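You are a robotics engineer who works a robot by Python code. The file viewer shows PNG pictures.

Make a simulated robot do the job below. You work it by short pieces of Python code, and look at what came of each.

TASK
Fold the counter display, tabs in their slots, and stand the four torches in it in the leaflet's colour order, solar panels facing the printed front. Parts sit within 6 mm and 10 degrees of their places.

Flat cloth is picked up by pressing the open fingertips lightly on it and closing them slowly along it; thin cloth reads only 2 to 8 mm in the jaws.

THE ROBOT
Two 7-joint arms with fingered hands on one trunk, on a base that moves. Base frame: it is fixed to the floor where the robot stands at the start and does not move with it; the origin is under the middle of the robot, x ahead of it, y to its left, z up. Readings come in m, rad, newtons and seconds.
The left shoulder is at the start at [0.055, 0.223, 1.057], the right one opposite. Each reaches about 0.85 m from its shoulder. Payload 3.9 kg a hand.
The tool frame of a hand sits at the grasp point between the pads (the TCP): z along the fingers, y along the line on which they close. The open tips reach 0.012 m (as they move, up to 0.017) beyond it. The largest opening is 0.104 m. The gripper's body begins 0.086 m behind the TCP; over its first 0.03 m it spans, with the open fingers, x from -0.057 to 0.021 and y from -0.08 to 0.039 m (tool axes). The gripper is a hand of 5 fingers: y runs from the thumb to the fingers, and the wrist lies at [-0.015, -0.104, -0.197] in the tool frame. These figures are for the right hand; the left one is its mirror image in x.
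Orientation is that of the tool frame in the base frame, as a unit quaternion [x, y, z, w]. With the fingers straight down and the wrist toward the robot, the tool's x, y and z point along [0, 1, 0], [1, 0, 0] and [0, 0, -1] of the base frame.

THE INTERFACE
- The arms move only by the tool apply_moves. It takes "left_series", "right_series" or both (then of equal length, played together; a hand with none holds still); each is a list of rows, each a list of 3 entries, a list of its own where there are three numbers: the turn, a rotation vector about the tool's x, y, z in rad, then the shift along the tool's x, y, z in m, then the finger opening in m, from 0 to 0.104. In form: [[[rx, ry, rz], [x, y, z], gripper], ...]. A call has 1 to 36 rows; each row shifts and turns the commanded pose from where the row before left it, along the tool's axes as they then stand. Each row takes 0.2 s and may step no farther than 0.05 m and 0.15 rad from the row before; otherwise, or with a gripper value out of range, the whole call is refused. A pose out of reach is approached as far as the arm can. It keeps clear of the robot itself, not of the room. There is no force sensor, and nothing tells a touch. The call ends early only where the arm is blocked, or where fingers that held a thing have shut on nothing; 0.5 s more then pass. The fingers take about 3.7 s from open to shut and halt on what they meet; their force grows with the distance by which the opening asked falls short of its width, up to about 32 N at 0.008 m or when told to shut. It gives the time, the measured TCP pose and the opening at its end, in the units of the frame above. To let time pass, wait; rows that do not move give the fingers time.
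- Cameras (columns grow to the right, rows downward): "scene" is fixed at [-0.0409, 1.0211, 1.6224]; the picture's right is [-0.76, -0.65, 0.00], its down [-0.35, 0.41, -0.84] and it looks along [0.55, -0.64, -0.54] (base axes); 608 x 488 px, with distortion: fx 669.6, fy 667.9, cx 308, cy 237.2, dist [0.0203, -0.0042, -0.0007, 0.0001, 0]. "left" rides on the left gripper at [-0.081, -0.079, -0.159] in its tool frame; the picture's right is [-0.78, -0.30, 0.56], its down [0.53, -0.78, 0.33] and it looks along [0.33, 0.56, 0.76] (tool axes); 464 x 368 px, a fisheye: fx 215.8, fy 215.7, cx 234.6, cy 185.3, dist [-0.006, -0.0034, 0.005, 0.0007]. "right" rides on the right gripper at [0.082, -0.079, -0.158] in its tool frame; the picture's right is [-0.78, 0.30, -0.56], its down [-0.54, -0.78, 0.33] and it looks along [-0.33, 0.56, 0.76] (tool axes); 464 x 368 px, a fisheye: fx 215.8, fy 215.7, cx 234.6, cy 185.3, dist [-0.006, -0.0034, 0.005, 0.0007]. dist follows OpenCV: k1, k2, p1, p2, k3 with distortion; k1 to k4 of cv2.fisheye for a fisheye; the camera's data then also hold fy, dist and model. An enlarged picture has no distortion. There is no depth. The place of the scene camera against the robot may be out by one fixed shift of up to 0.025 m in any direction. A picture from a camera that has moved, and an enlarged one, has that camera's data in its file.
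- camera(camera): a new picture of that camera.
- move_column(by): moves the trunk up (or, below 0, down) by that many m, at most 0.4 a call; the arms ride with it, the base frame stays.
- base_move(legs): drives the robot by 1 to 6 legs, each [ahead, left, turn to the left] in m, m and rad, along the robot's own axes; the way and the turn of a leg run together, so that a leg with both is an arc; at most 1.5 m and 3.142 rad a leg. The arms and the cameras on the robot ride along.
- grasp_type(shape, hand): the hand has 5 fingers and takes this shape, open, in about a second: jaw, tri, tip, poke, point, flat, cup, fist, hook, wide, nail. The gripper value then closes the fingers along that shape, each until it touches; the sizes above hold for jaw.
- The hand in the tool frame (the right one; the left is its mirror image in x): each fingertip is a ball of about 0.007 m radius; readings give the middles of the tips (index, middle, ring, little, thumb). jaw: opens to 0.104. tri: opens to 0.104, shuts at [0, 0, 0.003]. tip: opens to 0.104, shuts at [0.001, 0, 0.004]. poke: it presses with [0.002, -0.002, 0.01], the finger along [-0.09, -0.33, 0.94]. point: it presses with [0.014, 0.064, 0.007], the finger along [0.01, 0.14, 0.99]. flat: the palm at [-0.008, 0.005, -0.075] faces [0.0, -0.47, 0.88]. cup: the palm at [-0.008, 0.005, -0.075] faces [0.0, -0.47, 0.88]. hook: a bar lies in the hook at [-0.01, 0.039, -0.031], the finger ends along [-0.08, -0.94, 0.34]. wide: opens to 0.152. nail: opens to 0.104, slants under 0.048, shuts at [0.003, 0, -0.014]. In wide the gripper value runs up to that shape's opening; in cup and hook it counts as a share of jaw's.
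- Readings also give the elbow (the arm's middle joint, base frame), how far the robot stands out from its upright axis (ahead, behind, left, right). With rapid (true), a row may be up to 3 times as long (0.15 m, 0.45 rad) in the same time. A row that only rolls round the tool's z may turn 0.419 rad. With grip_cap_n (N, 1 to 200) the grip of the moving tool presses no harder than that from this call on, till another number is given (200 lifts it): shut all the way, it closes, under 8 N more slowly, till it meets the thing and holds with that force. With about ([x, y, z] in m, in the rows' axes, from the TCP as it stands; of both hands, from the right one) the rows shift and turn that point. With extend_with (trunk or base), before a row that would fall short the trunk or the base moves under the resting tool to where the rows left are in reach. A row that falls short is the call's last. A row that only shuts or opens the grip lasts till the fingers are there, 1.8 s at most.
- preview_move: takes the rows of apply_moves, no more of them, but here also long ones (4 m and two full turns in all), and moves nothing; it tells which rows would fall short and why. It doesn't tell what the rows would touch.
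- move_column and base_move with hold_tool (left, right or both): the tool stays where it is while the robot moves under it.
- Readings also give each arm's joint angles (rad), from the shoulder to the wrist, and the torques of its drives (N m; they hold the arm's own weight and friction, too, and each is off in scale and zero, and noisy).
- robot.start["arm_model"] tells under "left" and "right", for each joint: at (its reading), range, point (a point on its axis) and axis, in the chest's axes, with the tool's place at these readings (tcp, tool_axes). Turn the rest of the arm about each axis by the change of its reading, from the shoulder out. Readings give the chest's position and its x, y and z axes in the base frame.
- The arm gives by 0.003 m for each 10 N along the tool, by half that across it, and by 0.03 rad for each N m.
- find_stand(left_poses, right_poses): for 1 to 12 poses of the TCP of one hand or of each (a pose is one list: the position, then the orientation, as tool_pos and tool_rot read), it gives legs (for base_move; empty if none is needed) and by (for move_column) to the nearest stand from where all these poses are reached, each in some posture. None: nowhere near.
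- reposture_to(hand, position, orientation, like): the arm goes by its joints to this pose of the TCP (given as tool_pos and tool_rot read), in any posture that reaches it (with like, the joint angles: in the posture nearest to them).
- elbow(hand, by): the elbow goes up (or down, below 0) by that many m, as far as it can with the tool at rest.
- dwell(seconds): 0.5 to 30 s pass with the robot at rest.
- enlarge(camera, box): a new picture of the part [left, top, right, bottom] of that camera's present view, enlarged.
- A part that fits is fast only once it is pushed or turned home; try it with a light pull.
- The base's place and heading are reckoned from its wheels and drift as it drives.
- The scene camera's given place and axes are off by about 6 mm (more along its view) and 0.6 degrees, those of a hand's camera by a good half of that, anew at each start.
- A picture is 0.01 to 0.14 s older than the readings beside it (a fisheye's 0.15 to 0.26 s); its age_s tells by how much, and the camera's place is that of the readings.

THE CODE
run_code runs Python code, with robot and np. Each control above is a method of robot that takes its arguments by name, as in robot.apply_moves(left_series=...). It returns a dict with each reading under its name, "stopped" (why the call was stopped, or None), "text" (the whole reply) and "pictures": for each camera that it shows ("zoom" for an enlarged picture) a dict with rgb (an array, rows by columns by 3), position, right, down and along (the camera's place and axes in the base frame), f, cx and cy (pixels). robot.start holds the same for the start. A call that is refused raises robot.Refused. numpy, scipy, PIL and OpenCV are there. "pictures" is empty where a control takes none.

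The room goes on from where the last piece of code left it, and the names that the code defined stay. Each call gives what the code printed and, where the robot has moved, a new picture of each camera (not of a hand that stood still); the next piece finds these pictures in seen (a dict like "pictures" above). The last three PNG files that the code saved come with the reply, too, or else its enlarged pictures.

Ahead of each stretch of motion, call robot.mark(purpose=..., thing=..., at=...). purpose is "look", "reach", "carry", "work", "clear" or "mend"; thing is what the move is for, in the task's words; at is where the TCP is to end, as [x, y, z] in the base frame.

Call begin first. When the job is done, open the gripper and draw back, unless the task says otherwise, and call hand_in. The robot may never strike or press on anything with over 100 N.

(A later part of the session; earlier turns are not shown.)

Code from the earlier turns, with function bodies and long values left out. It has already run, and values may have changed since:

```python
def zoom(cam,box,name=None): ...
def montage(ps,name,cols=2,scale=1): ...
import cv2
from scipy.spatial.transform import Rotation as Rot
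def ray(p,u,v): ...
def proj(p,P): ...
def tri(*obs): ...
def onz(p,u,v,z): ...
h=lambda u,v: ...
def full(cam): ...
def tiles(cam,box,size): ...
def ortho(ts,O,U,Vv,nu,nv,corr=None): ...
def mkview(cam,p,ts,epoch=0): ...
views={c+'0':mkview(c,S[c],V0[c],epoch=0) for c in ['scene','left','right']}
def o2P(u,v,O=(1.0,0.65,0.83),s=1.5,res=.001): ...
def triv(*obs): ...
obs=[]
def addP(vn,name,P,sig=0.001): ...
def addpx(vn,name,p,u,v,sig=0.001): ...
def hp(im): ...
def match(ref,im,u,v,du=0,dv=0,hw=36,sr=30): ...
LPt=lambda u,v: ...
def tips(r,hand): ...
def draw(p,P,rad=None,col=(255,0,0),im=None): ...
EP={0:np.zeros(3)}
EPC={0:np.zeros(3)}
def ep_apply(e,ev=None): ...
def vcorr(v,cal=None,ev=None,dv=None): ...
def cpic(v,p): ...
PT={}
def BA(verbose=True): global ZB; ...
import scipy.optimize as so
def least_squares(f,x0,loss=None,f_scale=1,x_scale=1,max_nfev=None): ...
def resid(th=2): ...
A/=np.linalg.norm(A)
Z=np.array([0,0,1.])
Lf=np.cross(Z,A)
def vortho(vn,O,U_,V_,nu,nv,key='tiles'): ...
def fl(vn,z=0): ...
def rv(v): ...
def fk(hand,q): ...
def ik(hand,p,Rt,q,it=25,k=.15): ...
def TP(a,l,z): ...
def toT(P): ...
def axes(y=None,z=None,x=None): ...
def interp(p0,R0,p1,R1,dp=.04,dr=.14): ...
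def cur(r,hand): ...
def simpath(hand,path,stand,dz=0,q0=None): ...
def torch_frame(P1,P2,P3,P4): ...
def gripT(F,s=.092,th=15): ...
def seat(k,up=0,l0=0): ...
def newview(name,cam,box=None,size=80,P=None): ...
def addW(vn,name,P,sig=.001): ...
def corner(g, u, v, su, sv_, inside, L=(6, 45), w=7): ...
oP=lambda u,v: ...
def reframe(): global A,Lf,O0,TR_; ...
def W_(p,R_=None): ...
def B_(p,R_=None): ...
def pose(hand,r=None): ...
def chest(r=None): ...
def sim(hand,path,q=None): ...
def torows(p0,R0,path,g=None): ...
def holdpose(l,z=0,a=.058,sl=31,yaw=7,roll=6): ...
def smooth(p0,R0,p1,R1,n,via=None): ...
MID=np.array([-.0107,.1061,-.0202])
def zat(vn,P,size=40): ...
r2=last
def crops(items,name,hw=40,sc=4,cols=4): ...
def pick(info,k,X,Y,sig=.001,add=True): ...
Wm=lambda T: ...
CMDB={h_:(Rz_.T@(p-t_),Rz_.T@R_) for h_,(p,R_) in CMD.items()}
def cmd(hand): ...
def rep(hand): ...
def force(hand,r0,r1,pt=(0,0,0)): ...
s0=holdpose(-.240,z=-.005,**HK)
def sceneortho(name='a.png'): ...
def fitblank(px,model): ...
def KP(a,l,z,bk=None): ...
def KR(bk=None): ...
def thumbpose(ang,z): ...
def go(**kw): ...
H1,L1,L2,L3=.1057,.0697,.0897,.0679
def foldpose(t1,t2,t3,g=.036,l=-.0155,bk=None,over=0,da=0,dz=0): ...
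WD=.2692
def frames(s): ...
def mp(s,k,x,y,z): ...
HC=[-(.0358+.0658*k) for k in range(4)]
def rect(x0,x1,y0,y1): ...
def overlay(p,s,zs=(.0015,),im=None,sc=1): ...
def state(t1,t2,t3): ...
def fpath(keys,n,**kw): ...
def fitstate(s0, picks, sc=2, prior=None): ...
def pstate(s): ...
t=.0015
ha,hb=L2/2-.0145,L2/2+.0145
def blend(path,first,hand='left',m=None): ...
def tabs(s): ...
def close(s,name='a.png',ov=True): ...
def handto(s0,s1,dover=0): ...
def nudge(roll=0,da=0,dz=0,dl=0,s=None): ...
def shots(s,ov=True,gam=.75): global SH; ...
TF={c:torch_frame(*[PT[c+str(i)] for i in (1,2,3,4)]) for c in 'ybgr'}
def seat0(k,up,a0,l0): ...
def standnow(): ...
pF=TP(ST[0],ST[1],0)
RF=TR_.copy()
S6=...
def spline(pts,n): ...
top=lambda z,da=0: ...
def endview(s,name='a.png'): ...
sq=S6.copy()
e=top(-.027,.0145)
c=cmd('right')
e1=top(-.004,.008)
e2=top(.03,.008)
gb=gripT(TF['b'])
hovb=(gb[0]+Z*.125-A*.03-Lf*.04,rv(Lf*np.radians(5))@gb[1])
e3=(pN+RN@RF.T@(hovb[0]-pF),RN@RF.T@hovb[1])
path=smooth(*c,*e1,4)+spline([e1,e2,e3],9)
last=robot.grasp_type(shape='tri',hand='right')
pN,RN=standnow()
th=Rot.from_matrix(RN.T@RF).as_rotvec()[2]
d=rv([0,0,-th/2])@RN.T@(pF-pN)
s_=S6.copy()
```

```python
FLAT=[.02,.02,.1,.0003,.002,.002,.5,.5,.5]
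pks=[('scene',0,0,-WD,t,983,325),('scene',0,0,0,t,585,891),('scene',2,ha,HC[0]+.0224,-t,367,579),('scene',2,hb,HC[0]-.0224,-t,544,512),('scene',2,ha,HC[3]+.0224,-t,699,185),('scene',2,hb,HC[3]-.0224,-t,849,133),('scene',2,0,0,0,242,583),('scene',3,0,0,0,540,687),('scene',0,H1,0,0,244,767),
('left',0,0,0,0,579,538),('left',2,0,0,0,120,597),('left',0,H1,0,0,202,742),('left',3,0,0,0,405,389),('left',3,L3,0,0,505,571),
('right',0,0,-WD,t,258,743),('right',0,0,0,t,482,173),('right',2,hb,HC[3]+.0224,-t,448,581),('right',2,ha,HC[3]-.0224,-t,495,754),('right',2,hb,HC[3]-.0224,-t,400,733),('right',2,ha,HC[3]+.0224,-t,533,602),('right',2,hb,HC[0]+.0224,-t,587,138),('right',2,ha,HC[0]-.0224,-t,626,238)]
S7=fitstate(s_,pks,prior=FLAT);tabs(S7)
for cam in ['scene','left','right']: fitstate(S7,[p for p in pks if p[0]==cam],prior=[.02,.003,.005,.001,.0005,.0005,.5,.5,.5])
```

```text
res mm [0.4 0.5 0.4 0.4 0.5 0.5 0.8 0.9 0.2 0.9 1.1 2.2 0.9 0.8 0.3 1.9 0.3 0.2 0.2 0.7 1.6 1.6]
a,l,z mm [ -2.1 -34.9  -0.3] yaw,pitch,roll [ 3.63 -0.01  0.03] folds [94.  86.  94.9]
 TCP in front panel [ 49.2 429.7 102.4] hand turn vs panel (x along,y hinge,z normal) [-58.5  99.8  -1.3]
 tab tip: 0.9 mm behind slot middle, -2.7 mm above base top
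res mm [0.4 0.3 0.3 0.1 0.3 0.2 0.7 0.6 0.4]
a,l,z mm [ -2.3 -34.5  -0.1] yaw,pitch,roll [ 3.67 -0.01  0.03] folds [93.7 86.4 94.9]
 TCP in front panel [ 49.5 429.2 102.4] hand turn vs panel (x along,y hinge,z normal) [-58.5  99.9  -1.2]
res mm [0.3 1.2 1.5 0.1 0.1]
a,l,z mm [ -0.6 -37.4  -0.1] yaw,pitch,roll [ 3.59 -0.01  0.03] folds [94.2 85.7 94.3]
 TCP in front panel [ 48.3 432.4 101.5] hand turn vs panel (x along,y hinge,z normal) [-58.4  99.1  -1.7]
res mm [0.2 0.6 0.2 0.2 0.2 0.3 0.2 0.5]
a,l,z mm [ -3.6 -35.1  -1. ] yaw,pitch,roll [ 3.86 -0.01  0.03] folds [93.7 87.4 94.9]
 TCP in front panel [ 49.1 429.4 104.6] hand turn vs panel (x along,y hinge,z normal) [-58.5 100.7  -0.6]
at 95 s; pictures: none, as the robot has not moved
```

```python
robot.mark(purpose='reach',thing='blue torch',at=B_(hovb[0]).tolist())
last=robot.base_move(legs=[[float(d[0]),float(d[1]),float(th)]]);print(last['text'])
EPC[2]=np.array([*last['robot x, y, heading'][:2],0]);Rz,t_=ep_apply(1);EP[2]=np.array([*(Rz@EPC[2]+t_-EPC[2])[:2],EP[1][2]]);EPOCH=2;CMDB.clear()
newview('right3','right');newview('left3','left')
I=crops([('right3',n,PT[n],75) for n in ['y1','y2','y3','y4','b1','b2','b3','b4','g1','g2','g3','g4','r1','r2','r3','r4','TnearL']]+[('left3',n,PT[n],75) for n in ['TnearL','TfarL']],'a.png',hw=50,sc=3,cols=5)
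```

```text
t: 97.5
left_tool_pos: [0.4868, 0.6134, 0.8507]
left_tool_rot: [0.77, 0.44, 0.23, 0.4]
left_grip_width: 0.0589
left_shape: tri
left_fingertips: [[-0.009, 0.0367, 0.0038], [0.0092, 0.0367, 0.0044], [0.0261, -0.0071, -0.0551], [0.0372, -0.0088, -0.0615], [-0.0003, -0.0382, 0.0028]]
left_joint angles: [-0.791, 1.384, 0.478, 1.733, 0.356, 0.792, 0.867]
left_joint torques: [4.5, 5.65, 8.14, 2.42, 0.55, 1.19, 0.0]
left_elbow: [0.0355, 0.6865, 1.0132]
right_tool_pos: [0.661, 0.0195, 0.9678]
right_tool_rot: [-0.099, 0.988, -0.04, -0.115]
right_grip_width: 0.1021
right_shape: tri
right_fingertips: [[0.0088, 0.0597, 0.0026], [-0.0085, 0.0592, 0.004], [-0.0245, -0.0071, -0.0544], [-0.0378, -0.0085, -0.062], [-0.0004, -0.0598, 0.0027]]
right_joint angles: [1.785, 0.798, -1.33, 1.285, 2.155, -1.71, -0.867]
right_joint torques: [15.7, -2.23, 7.25, 0.27, 0.74, 0.32, -0.16]
right_elbow: [0.4993, -0.2288, 1.0783]
trunk travel left (down, up): [-0.182, 0.209]
robot x, y, heading: [0.1235, 0.1484, 0.2]
stands out: [0.621, 0.421, 0.611, 0.514]
chest position: [0.1384, 0.1495, 1.0642]
chest axes: [[0.9678, 0.1968, -0.1569], [-0.1994, 0.9799, -0.0004], [0.1537, 0.0317, 0.9876]]
at 98 s; pictures: scene, right, left, a.png
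```

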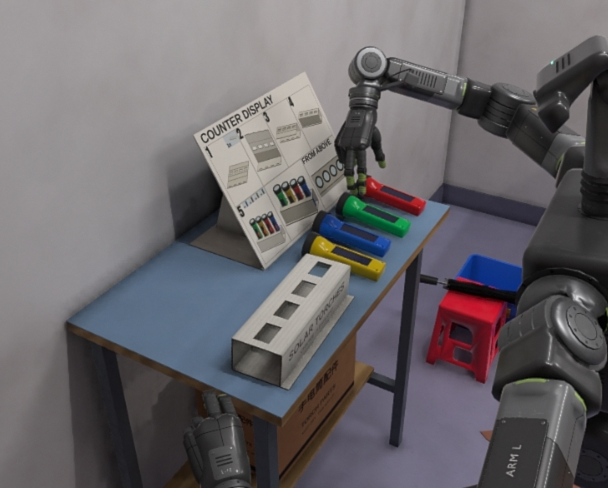

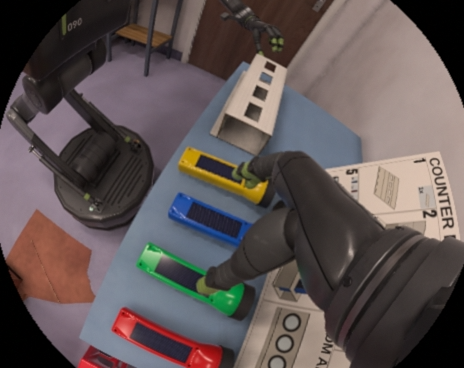

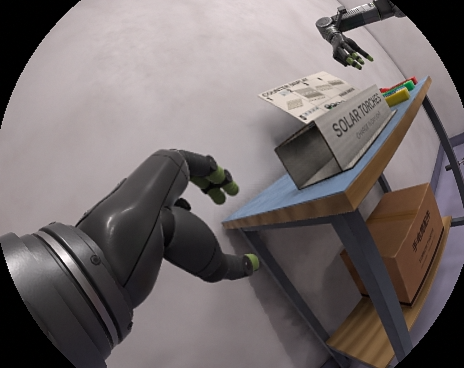

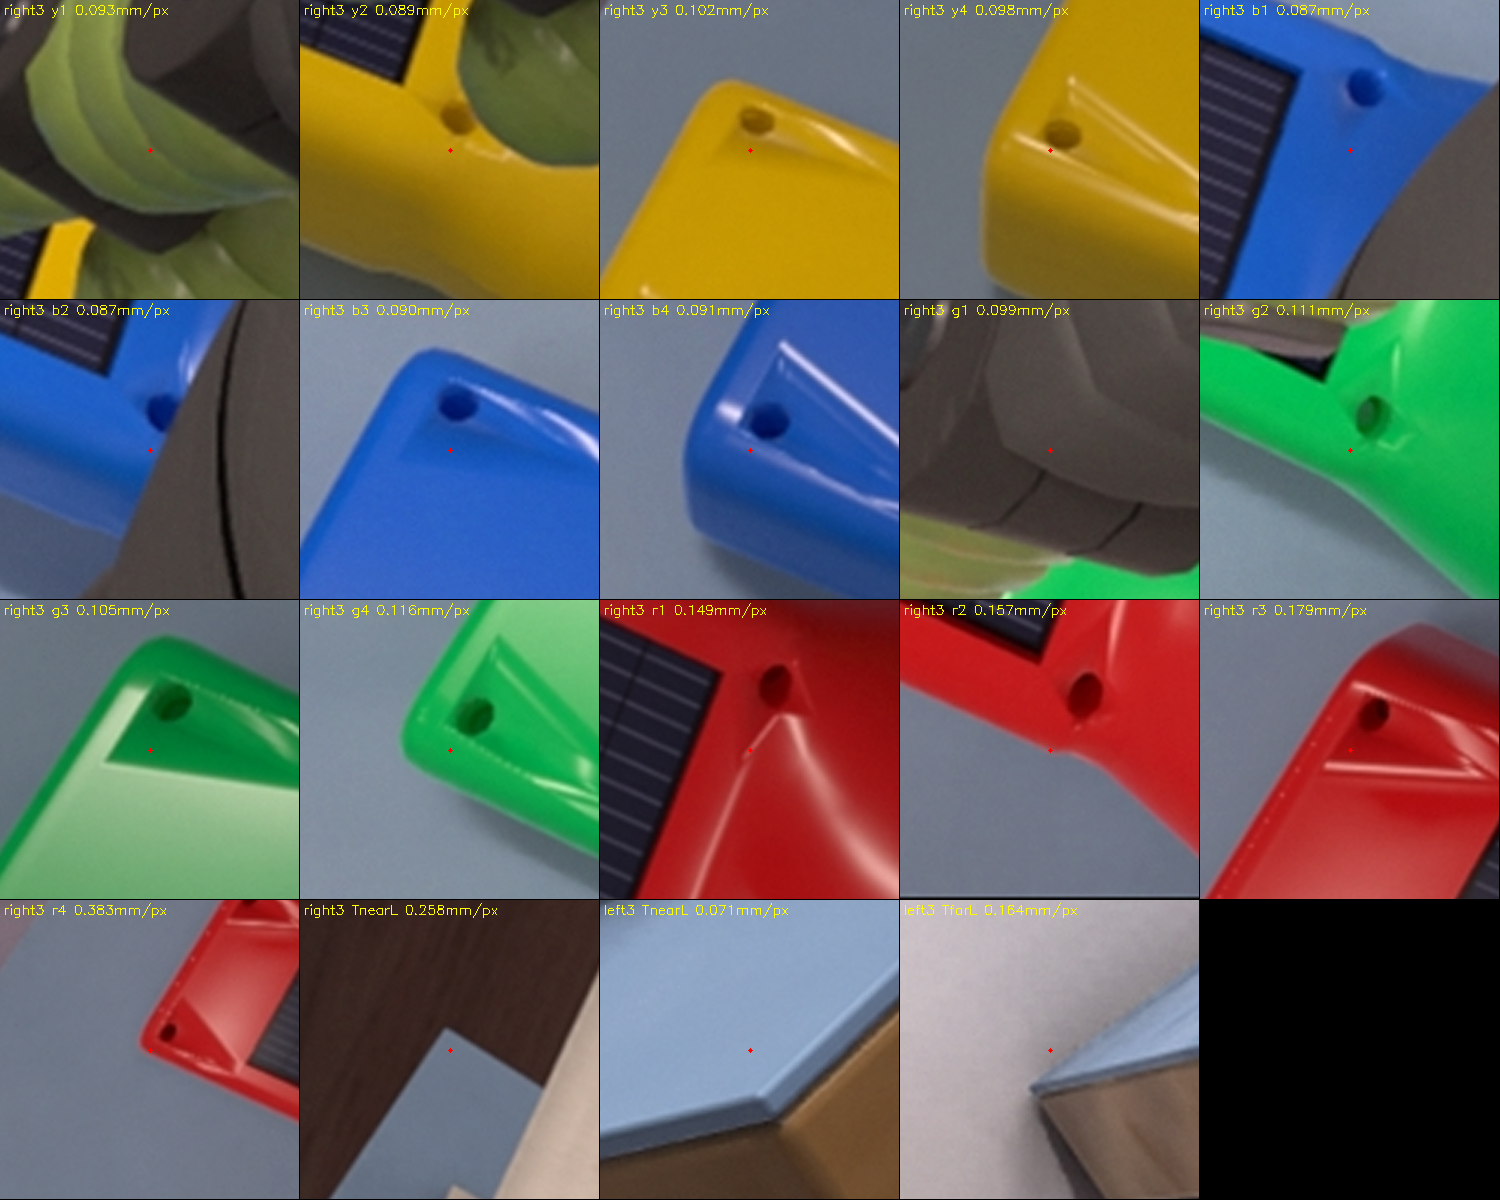

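```python
for k,(X,Y) in {1:(457,119),2:(757,121),3:(1062,135),4:(1366,88),5:(165,411),6:(457,406),7:(769,422),9:(1373,414),10:(171,702),11:(474,717),12:(775,685),13:(1085,693),14:(1374,714),15:(168,1032),16:(446,1026),17:(765,1101),18:(1029,1087)}.items(): pick(I,k,X,Y,.001 if k<17 else .003)
BA();resid()
DP={'D0':(0,0,-WD,t),'D1':(2,hb,HC[3]+.0224,-t),'D2':(2,ha,HC[3]-.0224,-t),'D3':(2,hb,HC[0]+.0224,-t),'D4':(0,0,0,t),'D5':(2,0,0,0),'D6':(3,0,0,0),'D7':(0,H1,0,0),'D8':(2,ha,HC[0]+.0224,-t)}
newview('scene3','scene')
I=crops([('scene0',c_+str(i),PT[c_+str(i)],80) for c_ in 'ybgr' for i in (1,2,3,4)],'a.png',hw=25,sc=6,cols=4)
I2=crops([('right3',n,mp(S7,*DP[n]),60) for n in ['D0','D1','D2','D3','D4']]+[('left3',n,mp(S7,*DP[n]),60) for n in ['D0','D4','D5','D6','D7']]+[('scene0',n,mp(S7,*DP[n]),80) for n in DP],'b.png',hw=37,sc=4,cols=5)
```

```text
rms 0.38370430262317085 ZB 0.8223781790791745 +- 0.00037146530145229473 {'scene': array([-0.0107,  0.0137,  0.0007, -0.0065,  0.0031,  0.0014]), 'left': array([ 0.0008, -0.0028, -0.0019, -0.0064,  0.0057,  0.0035]), 'right': array([ 0.0026, -0.0016, -0.0044, -0.0026, -0.0036, -0.0055])} {0: array([0., 0., 0.]), 1: array([-0.0003,  0.0052, -0.0027]), 2: array([ 0.0003,  0.0041, -0.0088])} [0.0016 0.0013 0.0012 0.0011 0.0013 0.001  0.0005 0.0005 0.0006 0.0011 0.0011 0.0011 0.0005 0.0006 0.0005 0.0012 0.001  0.0009]
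scene0 Fl2_4 2.4 [ 0.6396  2.1096 -0.4179]
at 98 s; pictures: a.png, b.png
```

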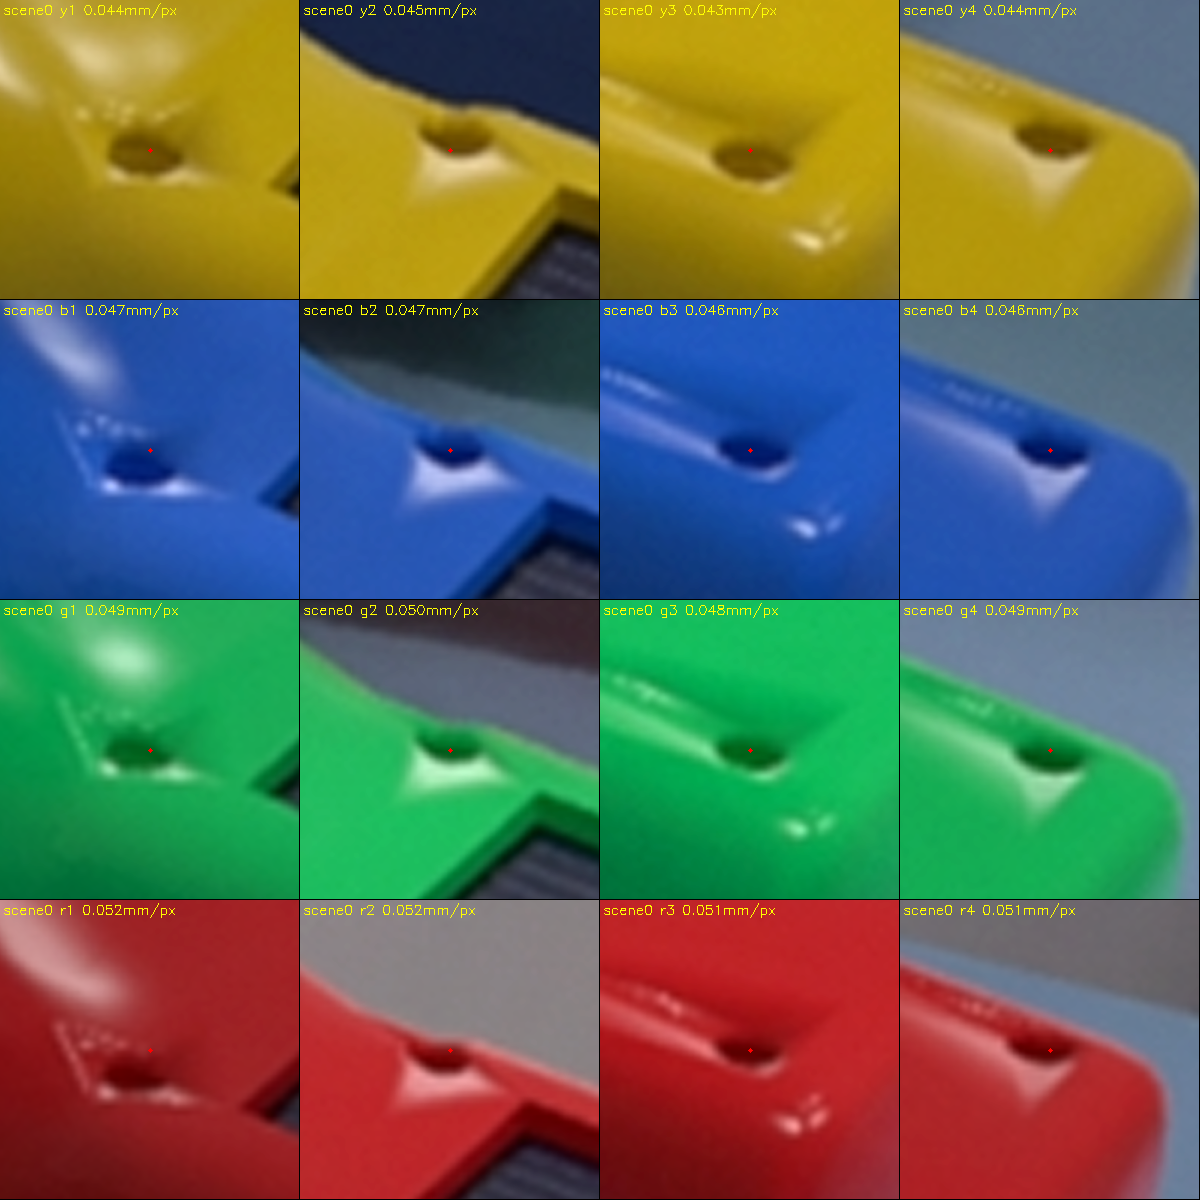

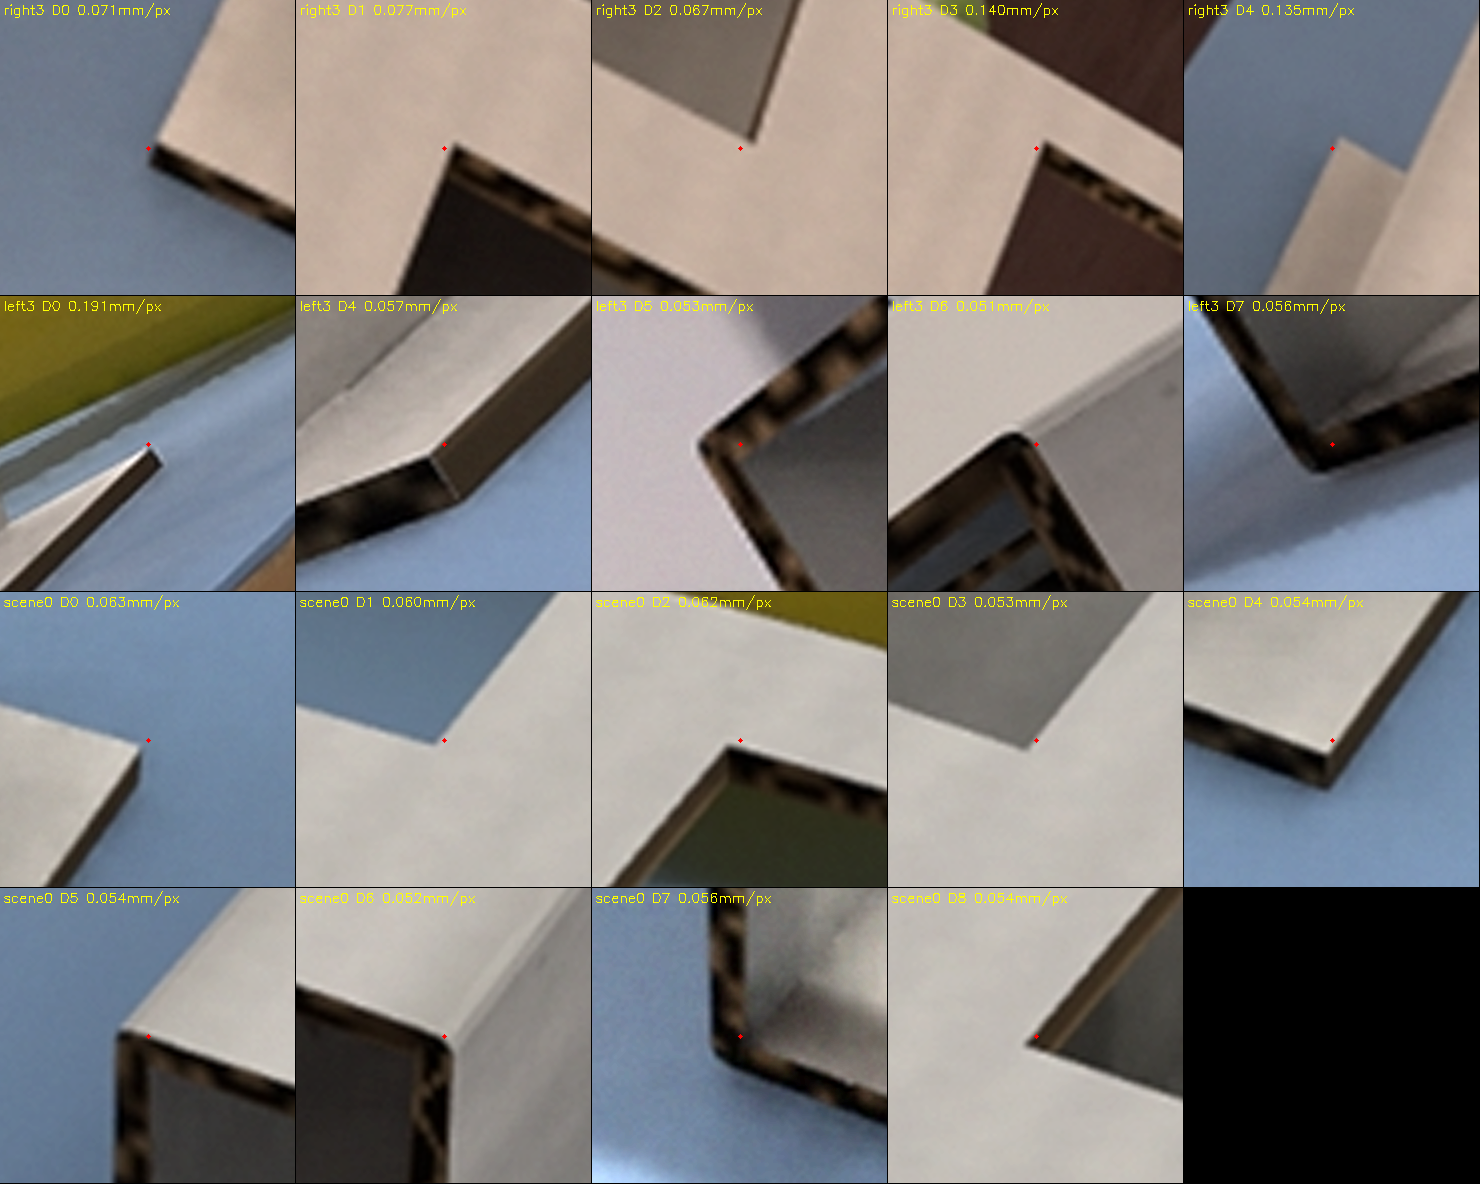

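```python
obs[:]=[o for o in obs if not(o[0]=='scene0' and len(o[1])==2 and o[1][0] in 'ybgr')]
for k,(X,Y) in enumerate([(145,154),(457,137),(752,161),(1052,139),(140,467),(451,448),(753,450),(1053,450),(139,753),(451,745),(751,752),(1050,756),(134,1076),(440,1058),(749,1052),(1042,1049)]): pick(I,k,X,Y,.0003)
for k,(X,Y) in enumerate([(158,141),(454,143),(754,143),(1044,141),(1338,137),(149,446),(433,454),(720,450),(1013,455),(1318,447),(141,747),(436,745),(729,744),(1028,750),(1327,755),(135,1048),(433,1042),(730,1046),(1023,1046)]): pick(I2,k,X,Y,.0003 if k>9 else .001)
P7={n:mp(S7,*DP[n]) for n in DP}
BA();resid();reframe()
def fit3(s0,pts):
    r_=so.least_squares(lambda s:np.concatenate([(mp(s,*DP[n])-pts[n])/.0005 for n in pts]+[(s-s0)/np.array(FLAT)]),s0);print(np.abs(r_.fun).max()*.5);pstate(r_.x);return r_.x
s0=S7.copy();s0[3:6]=0;S8=fit3(s0,{n:PT[n] for n in DP})
for c_ in 'ybgr': print(c_,[toT(PT[c_+str(i)]) for i in (1,2,3,4)])
def torch_frame(P1,P2,P3,P4,lvl=True):
    e=(P1+P2-P3-P4);e/=np.linalg.norm(e);w=np.cross(Z,e) if lvl else (P1-P2+P3-P4);w=w-e*(w@e);w/=np.linalg.norm(w);n=np.cross(e,w)
    return (P3+P4)/2-e*.007-n*.0125,np.stack([e,w,n],1)
TF={c_:torch_frame(*[PT[c_+str(i)] for i in (1,2,3,4)]) for c_ in 'ybgr'}
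TW,TT,TL_=.0205,.0125,.17
def tlines():
    L=[[(x,TW,TT),(x,-TW,TT),(x,-TW,-TT),(x,TW,-TT),(x,TW,TT)] for x in (0,.115)]
    L+=[[(0,y,z),(.115,y,z)] for y in (TW,-TW) for z in (TT,-TT)]
    L+=[[(x,.028*np.cos(a),.028*np.sin(a)) for a in np.linspace(0,2*np.pi,40)] for x in (TL_-.016,TL_)]
    return L
def toverlay(p,F,sc=1.5,im=None,col=(255,255,255)):
    im=cv2.resize(p['rgb'],None,fx=sc,fy=sc,interpolation=cv2.INTER_CUBIC) if im is None else im
    for l in tlines(): cv2.polylines(im,[(((proj(p,F[0]+np.array(l)@F[1].T)+.5)*sc-.5)*16).astype(np.int32)],False,col,1,cv2.LINE_AA,4)
    return im
out=[]
for vn,c_,size in [('scene0','y',100),('right3','b',100),('right3','g',130),('right3','y',100)]:
    out.append(toverlay(cpic(views[vn],zat(vn,TF[c_][0]+TF[c_][1][:,0]*.08,size)),TF[c_]))
montage(out,'a.png')
```

```text
rms 0.37186514757168126 ZB 0.8223664736013859 +- 0.00034718774071533075 {'scene': array([-0.0113,  0.0138,  0.0007, -0.0065,  0.0037,  0.0013]), 'left': array([ 0.0008, -0.0028, -0.0019, -0.0065,  0.0055,  0.0036]), 'right': array([ 0.0026, -0.0016, -0.0044, -0.0027, -0.0037, -0.0056])} {0: array([0., 0., 0.]), 1: array([-0.0003,  0.0053, -0.0028]), 2: array([ 0.0002,  0.0039, -0.0081])} [0.0014 0.0012 0.0011 0.001  0.0011 0.001  0.0005 0.0005 0.0006 0.0011 0.001  0.001  0.0005 0.0005 0.0005 0.0011 0.001  0.0009]
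scene0 Fl2_4 2.4 [ 0.656   2.1084 -0.4017]
Traceback (most recent call last):
  File "code72", line 8, in <module>
    s0=S7.copy();s0[3:6]=0;S8=fit3(s0,{n:PT[n] for n in DP})
                                         ~~^^^
KeyError: 'D8'
at 98 s; pictures: none, as the robot has not moved
```

```python
S8=fit3(s0,{n:PT[n] for n in DP if n in PT})
for c_ in 'ybgr': print(c_,[toT(PT[c_+str(i)]) for i in (1,2,3,4)])
def torch_frame(P1,P2,P3,P4,lvl=True):
    e=(P1+P2-P3-P4);e/=np.linalg.norm(e);w=np.cross(Z,e) if lvl else (P1-P2+P3-P4);w=w-e*(w@e);w/=np.linalg.norm(w);n=np.cross(e,w)
    return (P3+P4)/2-e*.007-n*.0125,np.stack([e,w,n],1)
TF={c_:torch_frame(*[PT[c_+str(i)] for i in (1,2,3,4)]) for c_ in 'ybgr'}
TW,TT,TL_=.0205,.0125,.17
def tlines():
    L=[[(x,TW,TT),(x,-TW,TT),(x,-TW,-TT),(x,TW,-TT),(x,TW,TT)] for x in (0,.115)]
    L+=[[(0,y,z),(.115,y,z)] for y in (TW,-TW) for z in (TT,-TT)]
    L+=[[(x,.028*np.cos(a),.028*np.sin(a)) for a in np.linspace(0,2*np.pi,40)] for x in (TL_-.016,TL_)]
    return L
def toverlay(p,F,sc=1.5,im=None,col=(255,255,255)):
    im=cv2.resize(p['rgb'],None,fx=sc,fy=sc,interpolation=cv2.INTER_CUBIC) if im is None else im
    for l in tlines(): cv2.polylines(im,[(((proj(p,F[0]+np.array(l)@F[1].T)+.5)*sc-.5)*16).astype(np.int32)],False,col,1,cv2.LINE_AA,4)
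    return im
out=[]
for vn,c_,size in [('scene0','y',100),('right3','b',100),('right3','g',130),('right3','y',100)]:
    out.append(toverlay(cpic(views[vn],zat(vn,TF[c_][0]+TF[c_][1][:,0]*.08,size)),TF[c_]))
montage(out,'a.png')
```

```text
0.343069715234328
a,l,z mm [ -2.7 -34.    0.2] yaw,pitch,roll [3.74 0.04 0.06] folds [93.7 86.2 94.9]
 TCP in front panel [ 42.6 139.9  26.7] hand turn vs panel (x along,y hinge,z normal) [-62.9 100.1  -5.7]
y [array([ 0.1094, -0.3681,  0.0338]), array([ 0.1104, -0.3963,  0.0343]), array([ 0.0017, -0.3729,  0.0231]), array([ 0.0032, -0.4019,  0.0231])]
b [array([ 0.1348, -0.4538,  0.0342]), array([ 0.1351, -0.4826,  0.0343]), array([ 0.0275, -0.4555,  0.0228]), array([ 0.0279, -0.4846,  0.0228])]
g [array([ 0.1289, -0.55  ,  0.0341]), array([ 0.1274, -0.5788,  0.0343]), array([ 0.0218, -0.5454,  0.0226]), array([ 0.0205, -0.5744,  0.0227])]
r [array([ 0.1342, -0.6523,  0.034 ]), array([ 0.1328, -0.6812,  0.0339]), array([ 0.0267, -0.6481,  0.0225]), array([ 0.0254, -0.6771,  0.0227])]
at 98 s; pictures: a.png
```

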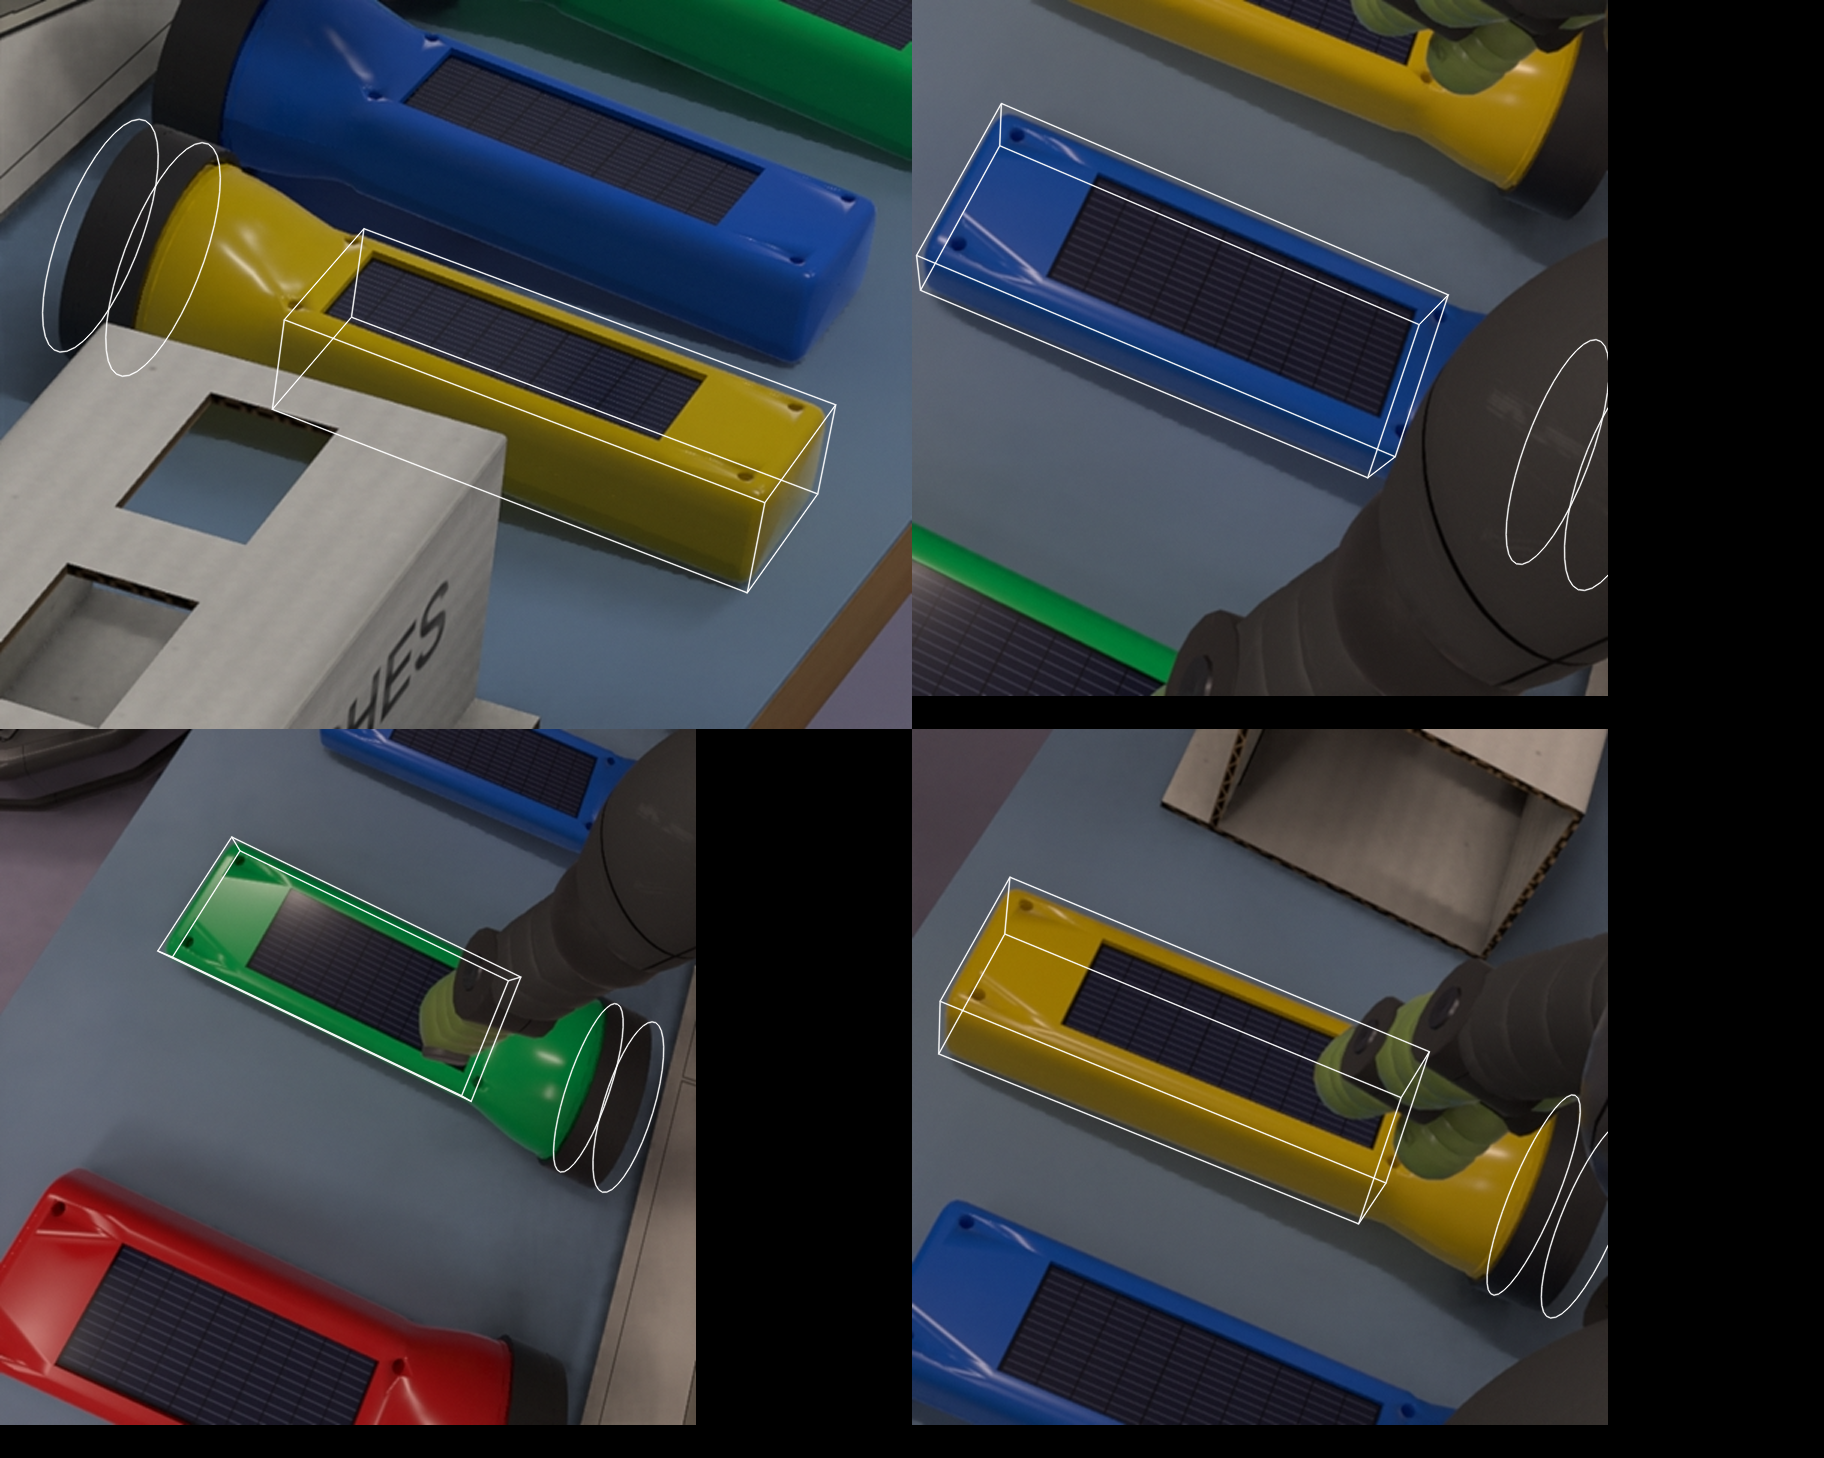

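```python
TW,TT,TL_=.020,.0122,.165
def torch_frame(P1,P2,P3,P4,lvl=True):
    e=(P1+P2-P3-P4);e/=np.linalg.norm(e);w=np.cross(Z,e) if lvl else (P1-P2+P3-P4);w=w-e*(w@e);w/=np.linalg.norm(w);n=np.cross(e,w)
    return (P3+P4)/2-e*.006-n*TT,np.stack([e,w,n],1)
TF={c_:torch_frame(*[PT[c_+str(i)] for i in (1,2,3,4)]) for c_ in 'ybgr'}
def grid(p,hand,x,sc=2):
    P,R_=pose(hand);im=cv2.resize(np.clip((p['rgb']/255.)**.6*290,0,255).astype(np.uint8),None,fx=sc,fy=sc,interpolation=cv2.INTER_CUBIC)
    for z in np.arange(-.06,.001,.01):
        for y in np.arange(-.02,.041,.01):
            u,v=(proj(p,P+R_@[x,y,z])[0]+.5)*sc-.5;cv2.circle(im,(int(u),int(v)),4 if abs(y)<1e-6 or abs(z)<1e-6 else 2,(255,0,0),-1)
    return im
P,R_=pose('left');pa=cpic(views['scene0'],zat('scene0',P+R_@[.03,.01,-.035],70));pb=cpic(views['right3'],zat('right3',P+R_@[.03,.01,-.035],40))
P,R_=pose('right');pc=cpic(views['scene0'],zat('scene0',P+R_@[-.03,.01,-.035],70));pd=cpic(views['left3'],zat('left3',P+R_@[-.03,.01,-.035],40))
montage([grid(pa,'left',.047),grid(pb,'left',.047)],'a.png');montage([grid(pc,'right',-.026),grid(pd,'right',-.026)],'b.png')
```

```text
at 98 s; pictures: none, as the robot has not moved
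```

View /workdir/runs/start0/a.png

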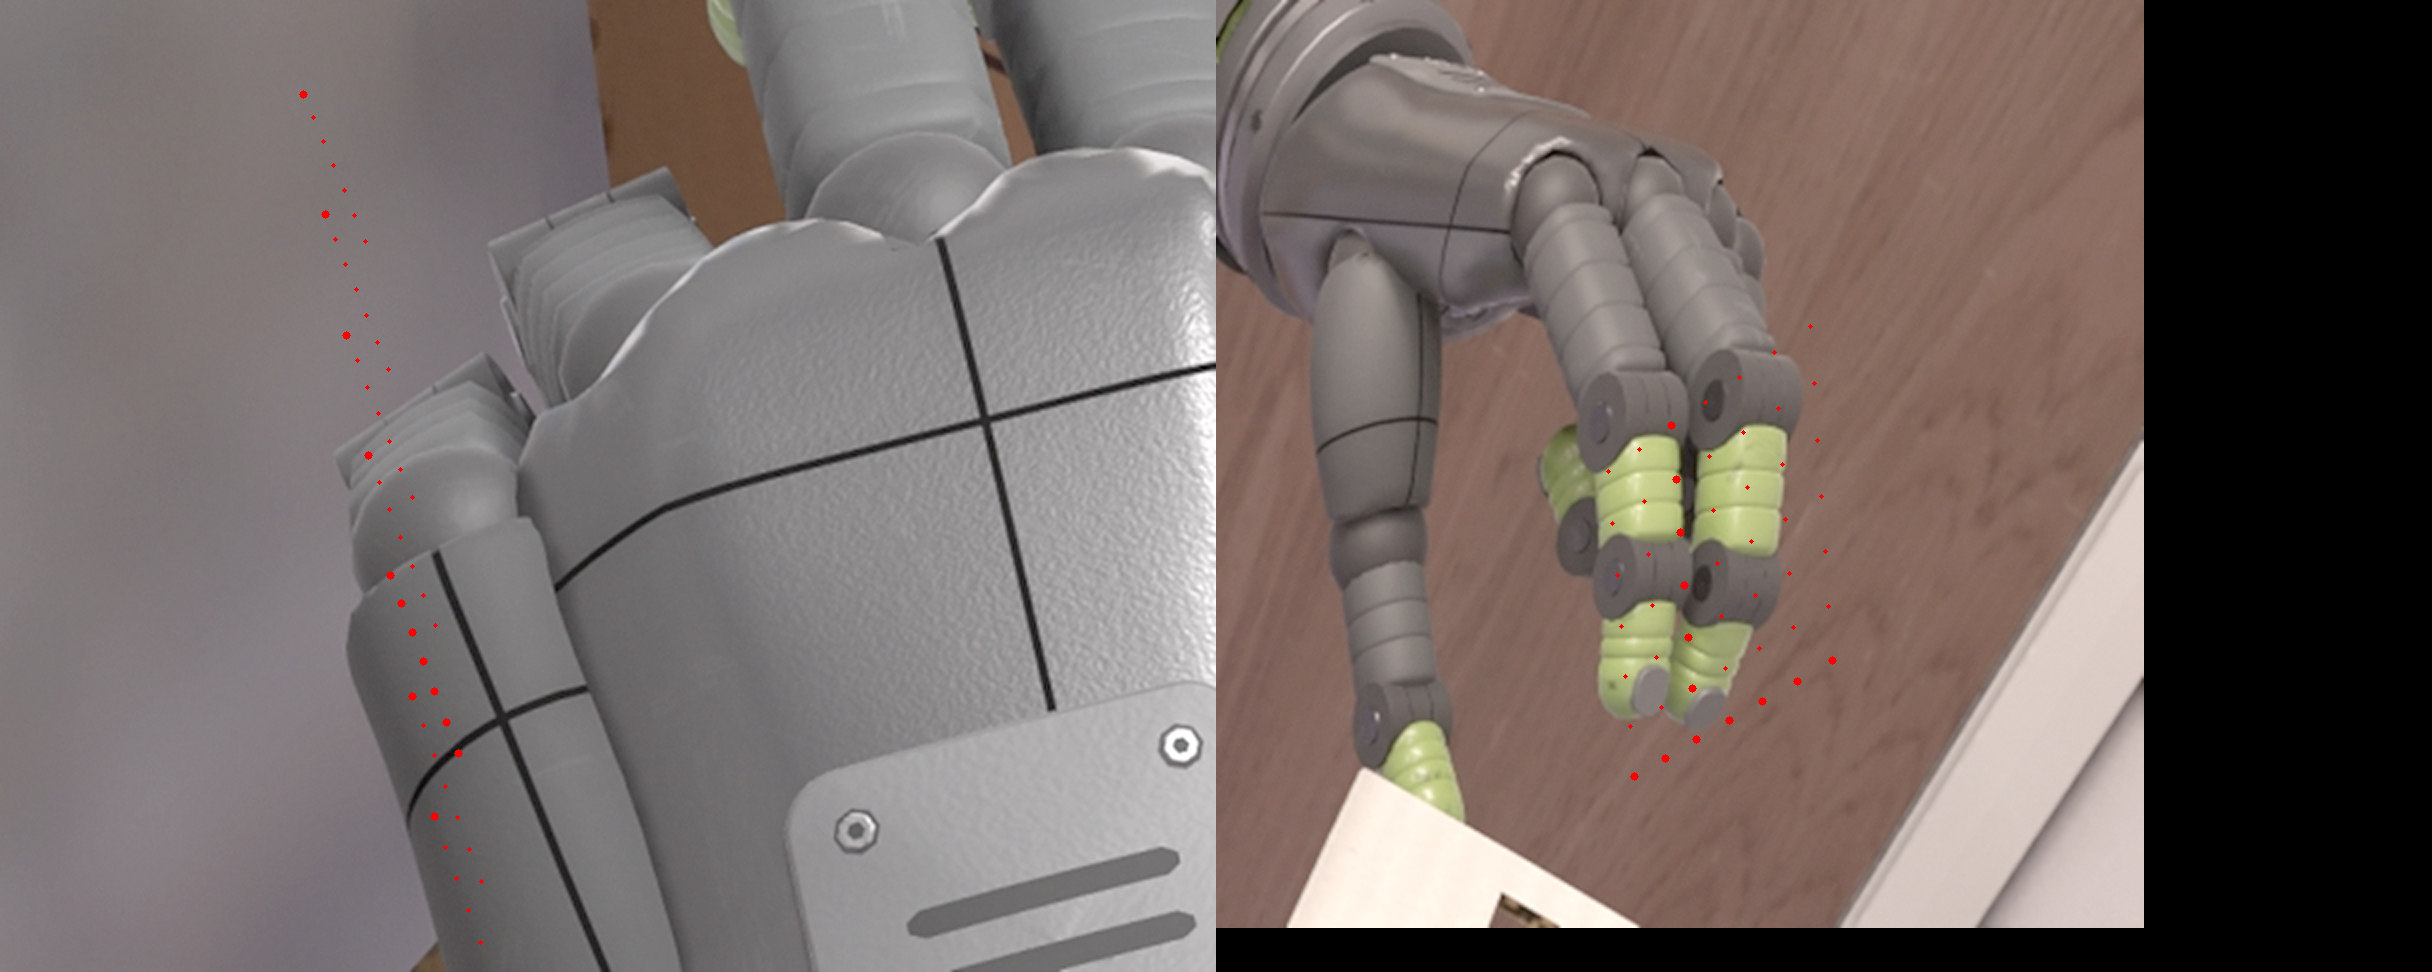

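View /workdir/runs/start0/b.png

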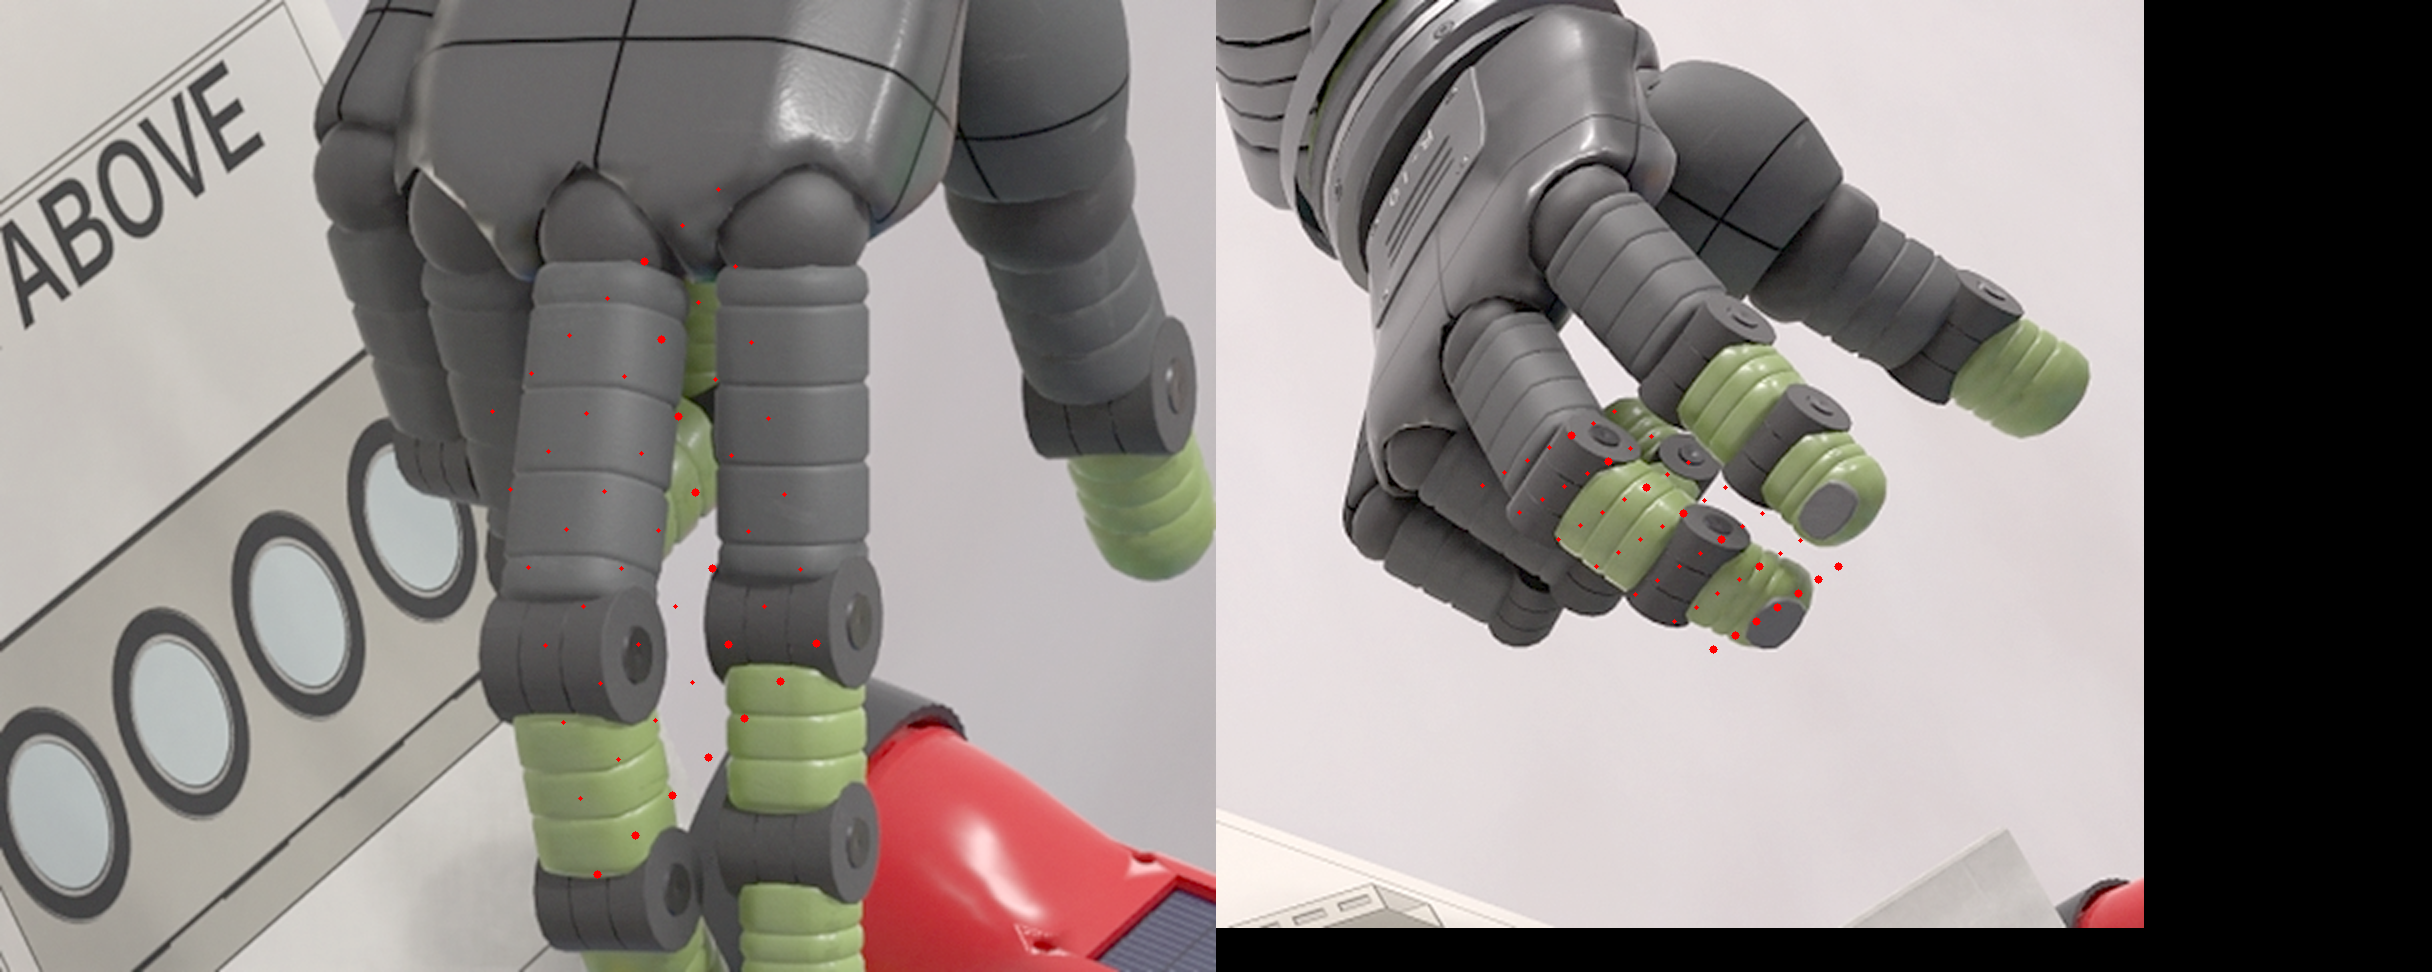

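```python
P,R_=pose('right');KN=[]
for a,b in [((443,462),(1527,612)),((545,555),(1592,582)),((858,622),(1742,318)),((857,842),(1820,404)),((1174,385),(1991,292))]:
    X,e=tri((pc,*h(*a)),(pd,*h(b[0]-1216,b[1])));KN.append((X-P)@R_);print(KN[-1],e)
ss=np.linspace(.1,.165,40);an=np.linspace(0,np.pi,60);SURF=[]
for s in ss:
    u=np.clip((s-.112)/.032,0,1);u=np.sin(u*np.pi/2);pw=5-3*u;a_=TW+(.027-TW)*u;b_=TT+(.027-TT)*u
    if s>.149:a_=b_=.029
    SURF+=[(s,a_*np.sign(np.cos(x))*abs(np.cos(x))**(2/pw),b_*abs(np.sin(x))**(2/pw)) for x in an]
SURF=np.array(SURF)
def gripT(F,s=.097,th=4,n=.0045):
    p,R_=F;t=np.radians(th);return p+R_[:,0]*s+R_[:,2]*n,axes(y=R_[:,1],z=-R_[:,2]*np.cos(t)-R_[:,0]*np.sin(t))
for th_ in (0,4,8,12):
    p,R_=gripT((np.zeros(3),np.eye(3)),th=th_)
    print(th_,[round(float(np.linalg.norm(SURF-(p+R_@k),axis=1).min()-.008),4) for k in KN[:2]],[round(float((p+R_@k)[0]-.0697),4) for k in KN[2:]])
```

```text
[-0.0487  0.0163 -0.0418] [0.0004, 0.0004]
[-0.0352  0.0218 -0.0325] [0.0004, 0.0004]
[ 0.0172  0.0427 -0.035 ] [0.0, 0.0]
[ 0.0161  0.0513 -0.0113] [0.0, 0.0]
[ 0.0092 -0.0561 -0.0171] [0.0002, 0.0002]
0 [0.0126, 0.0085] [0.0101, 0.0112, 0.0181]
4 [0.0089, 0.0061] [0.0126, 0.012, 0.0193]
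8 [0.0054, 0.0037] [0.0152, 0.0129, 0.0206]
12 [0.0019, 0.0013] [0.0178, 0.0139, 0.0218]
at 98 s; pictures: none, as the robot has not moved
```

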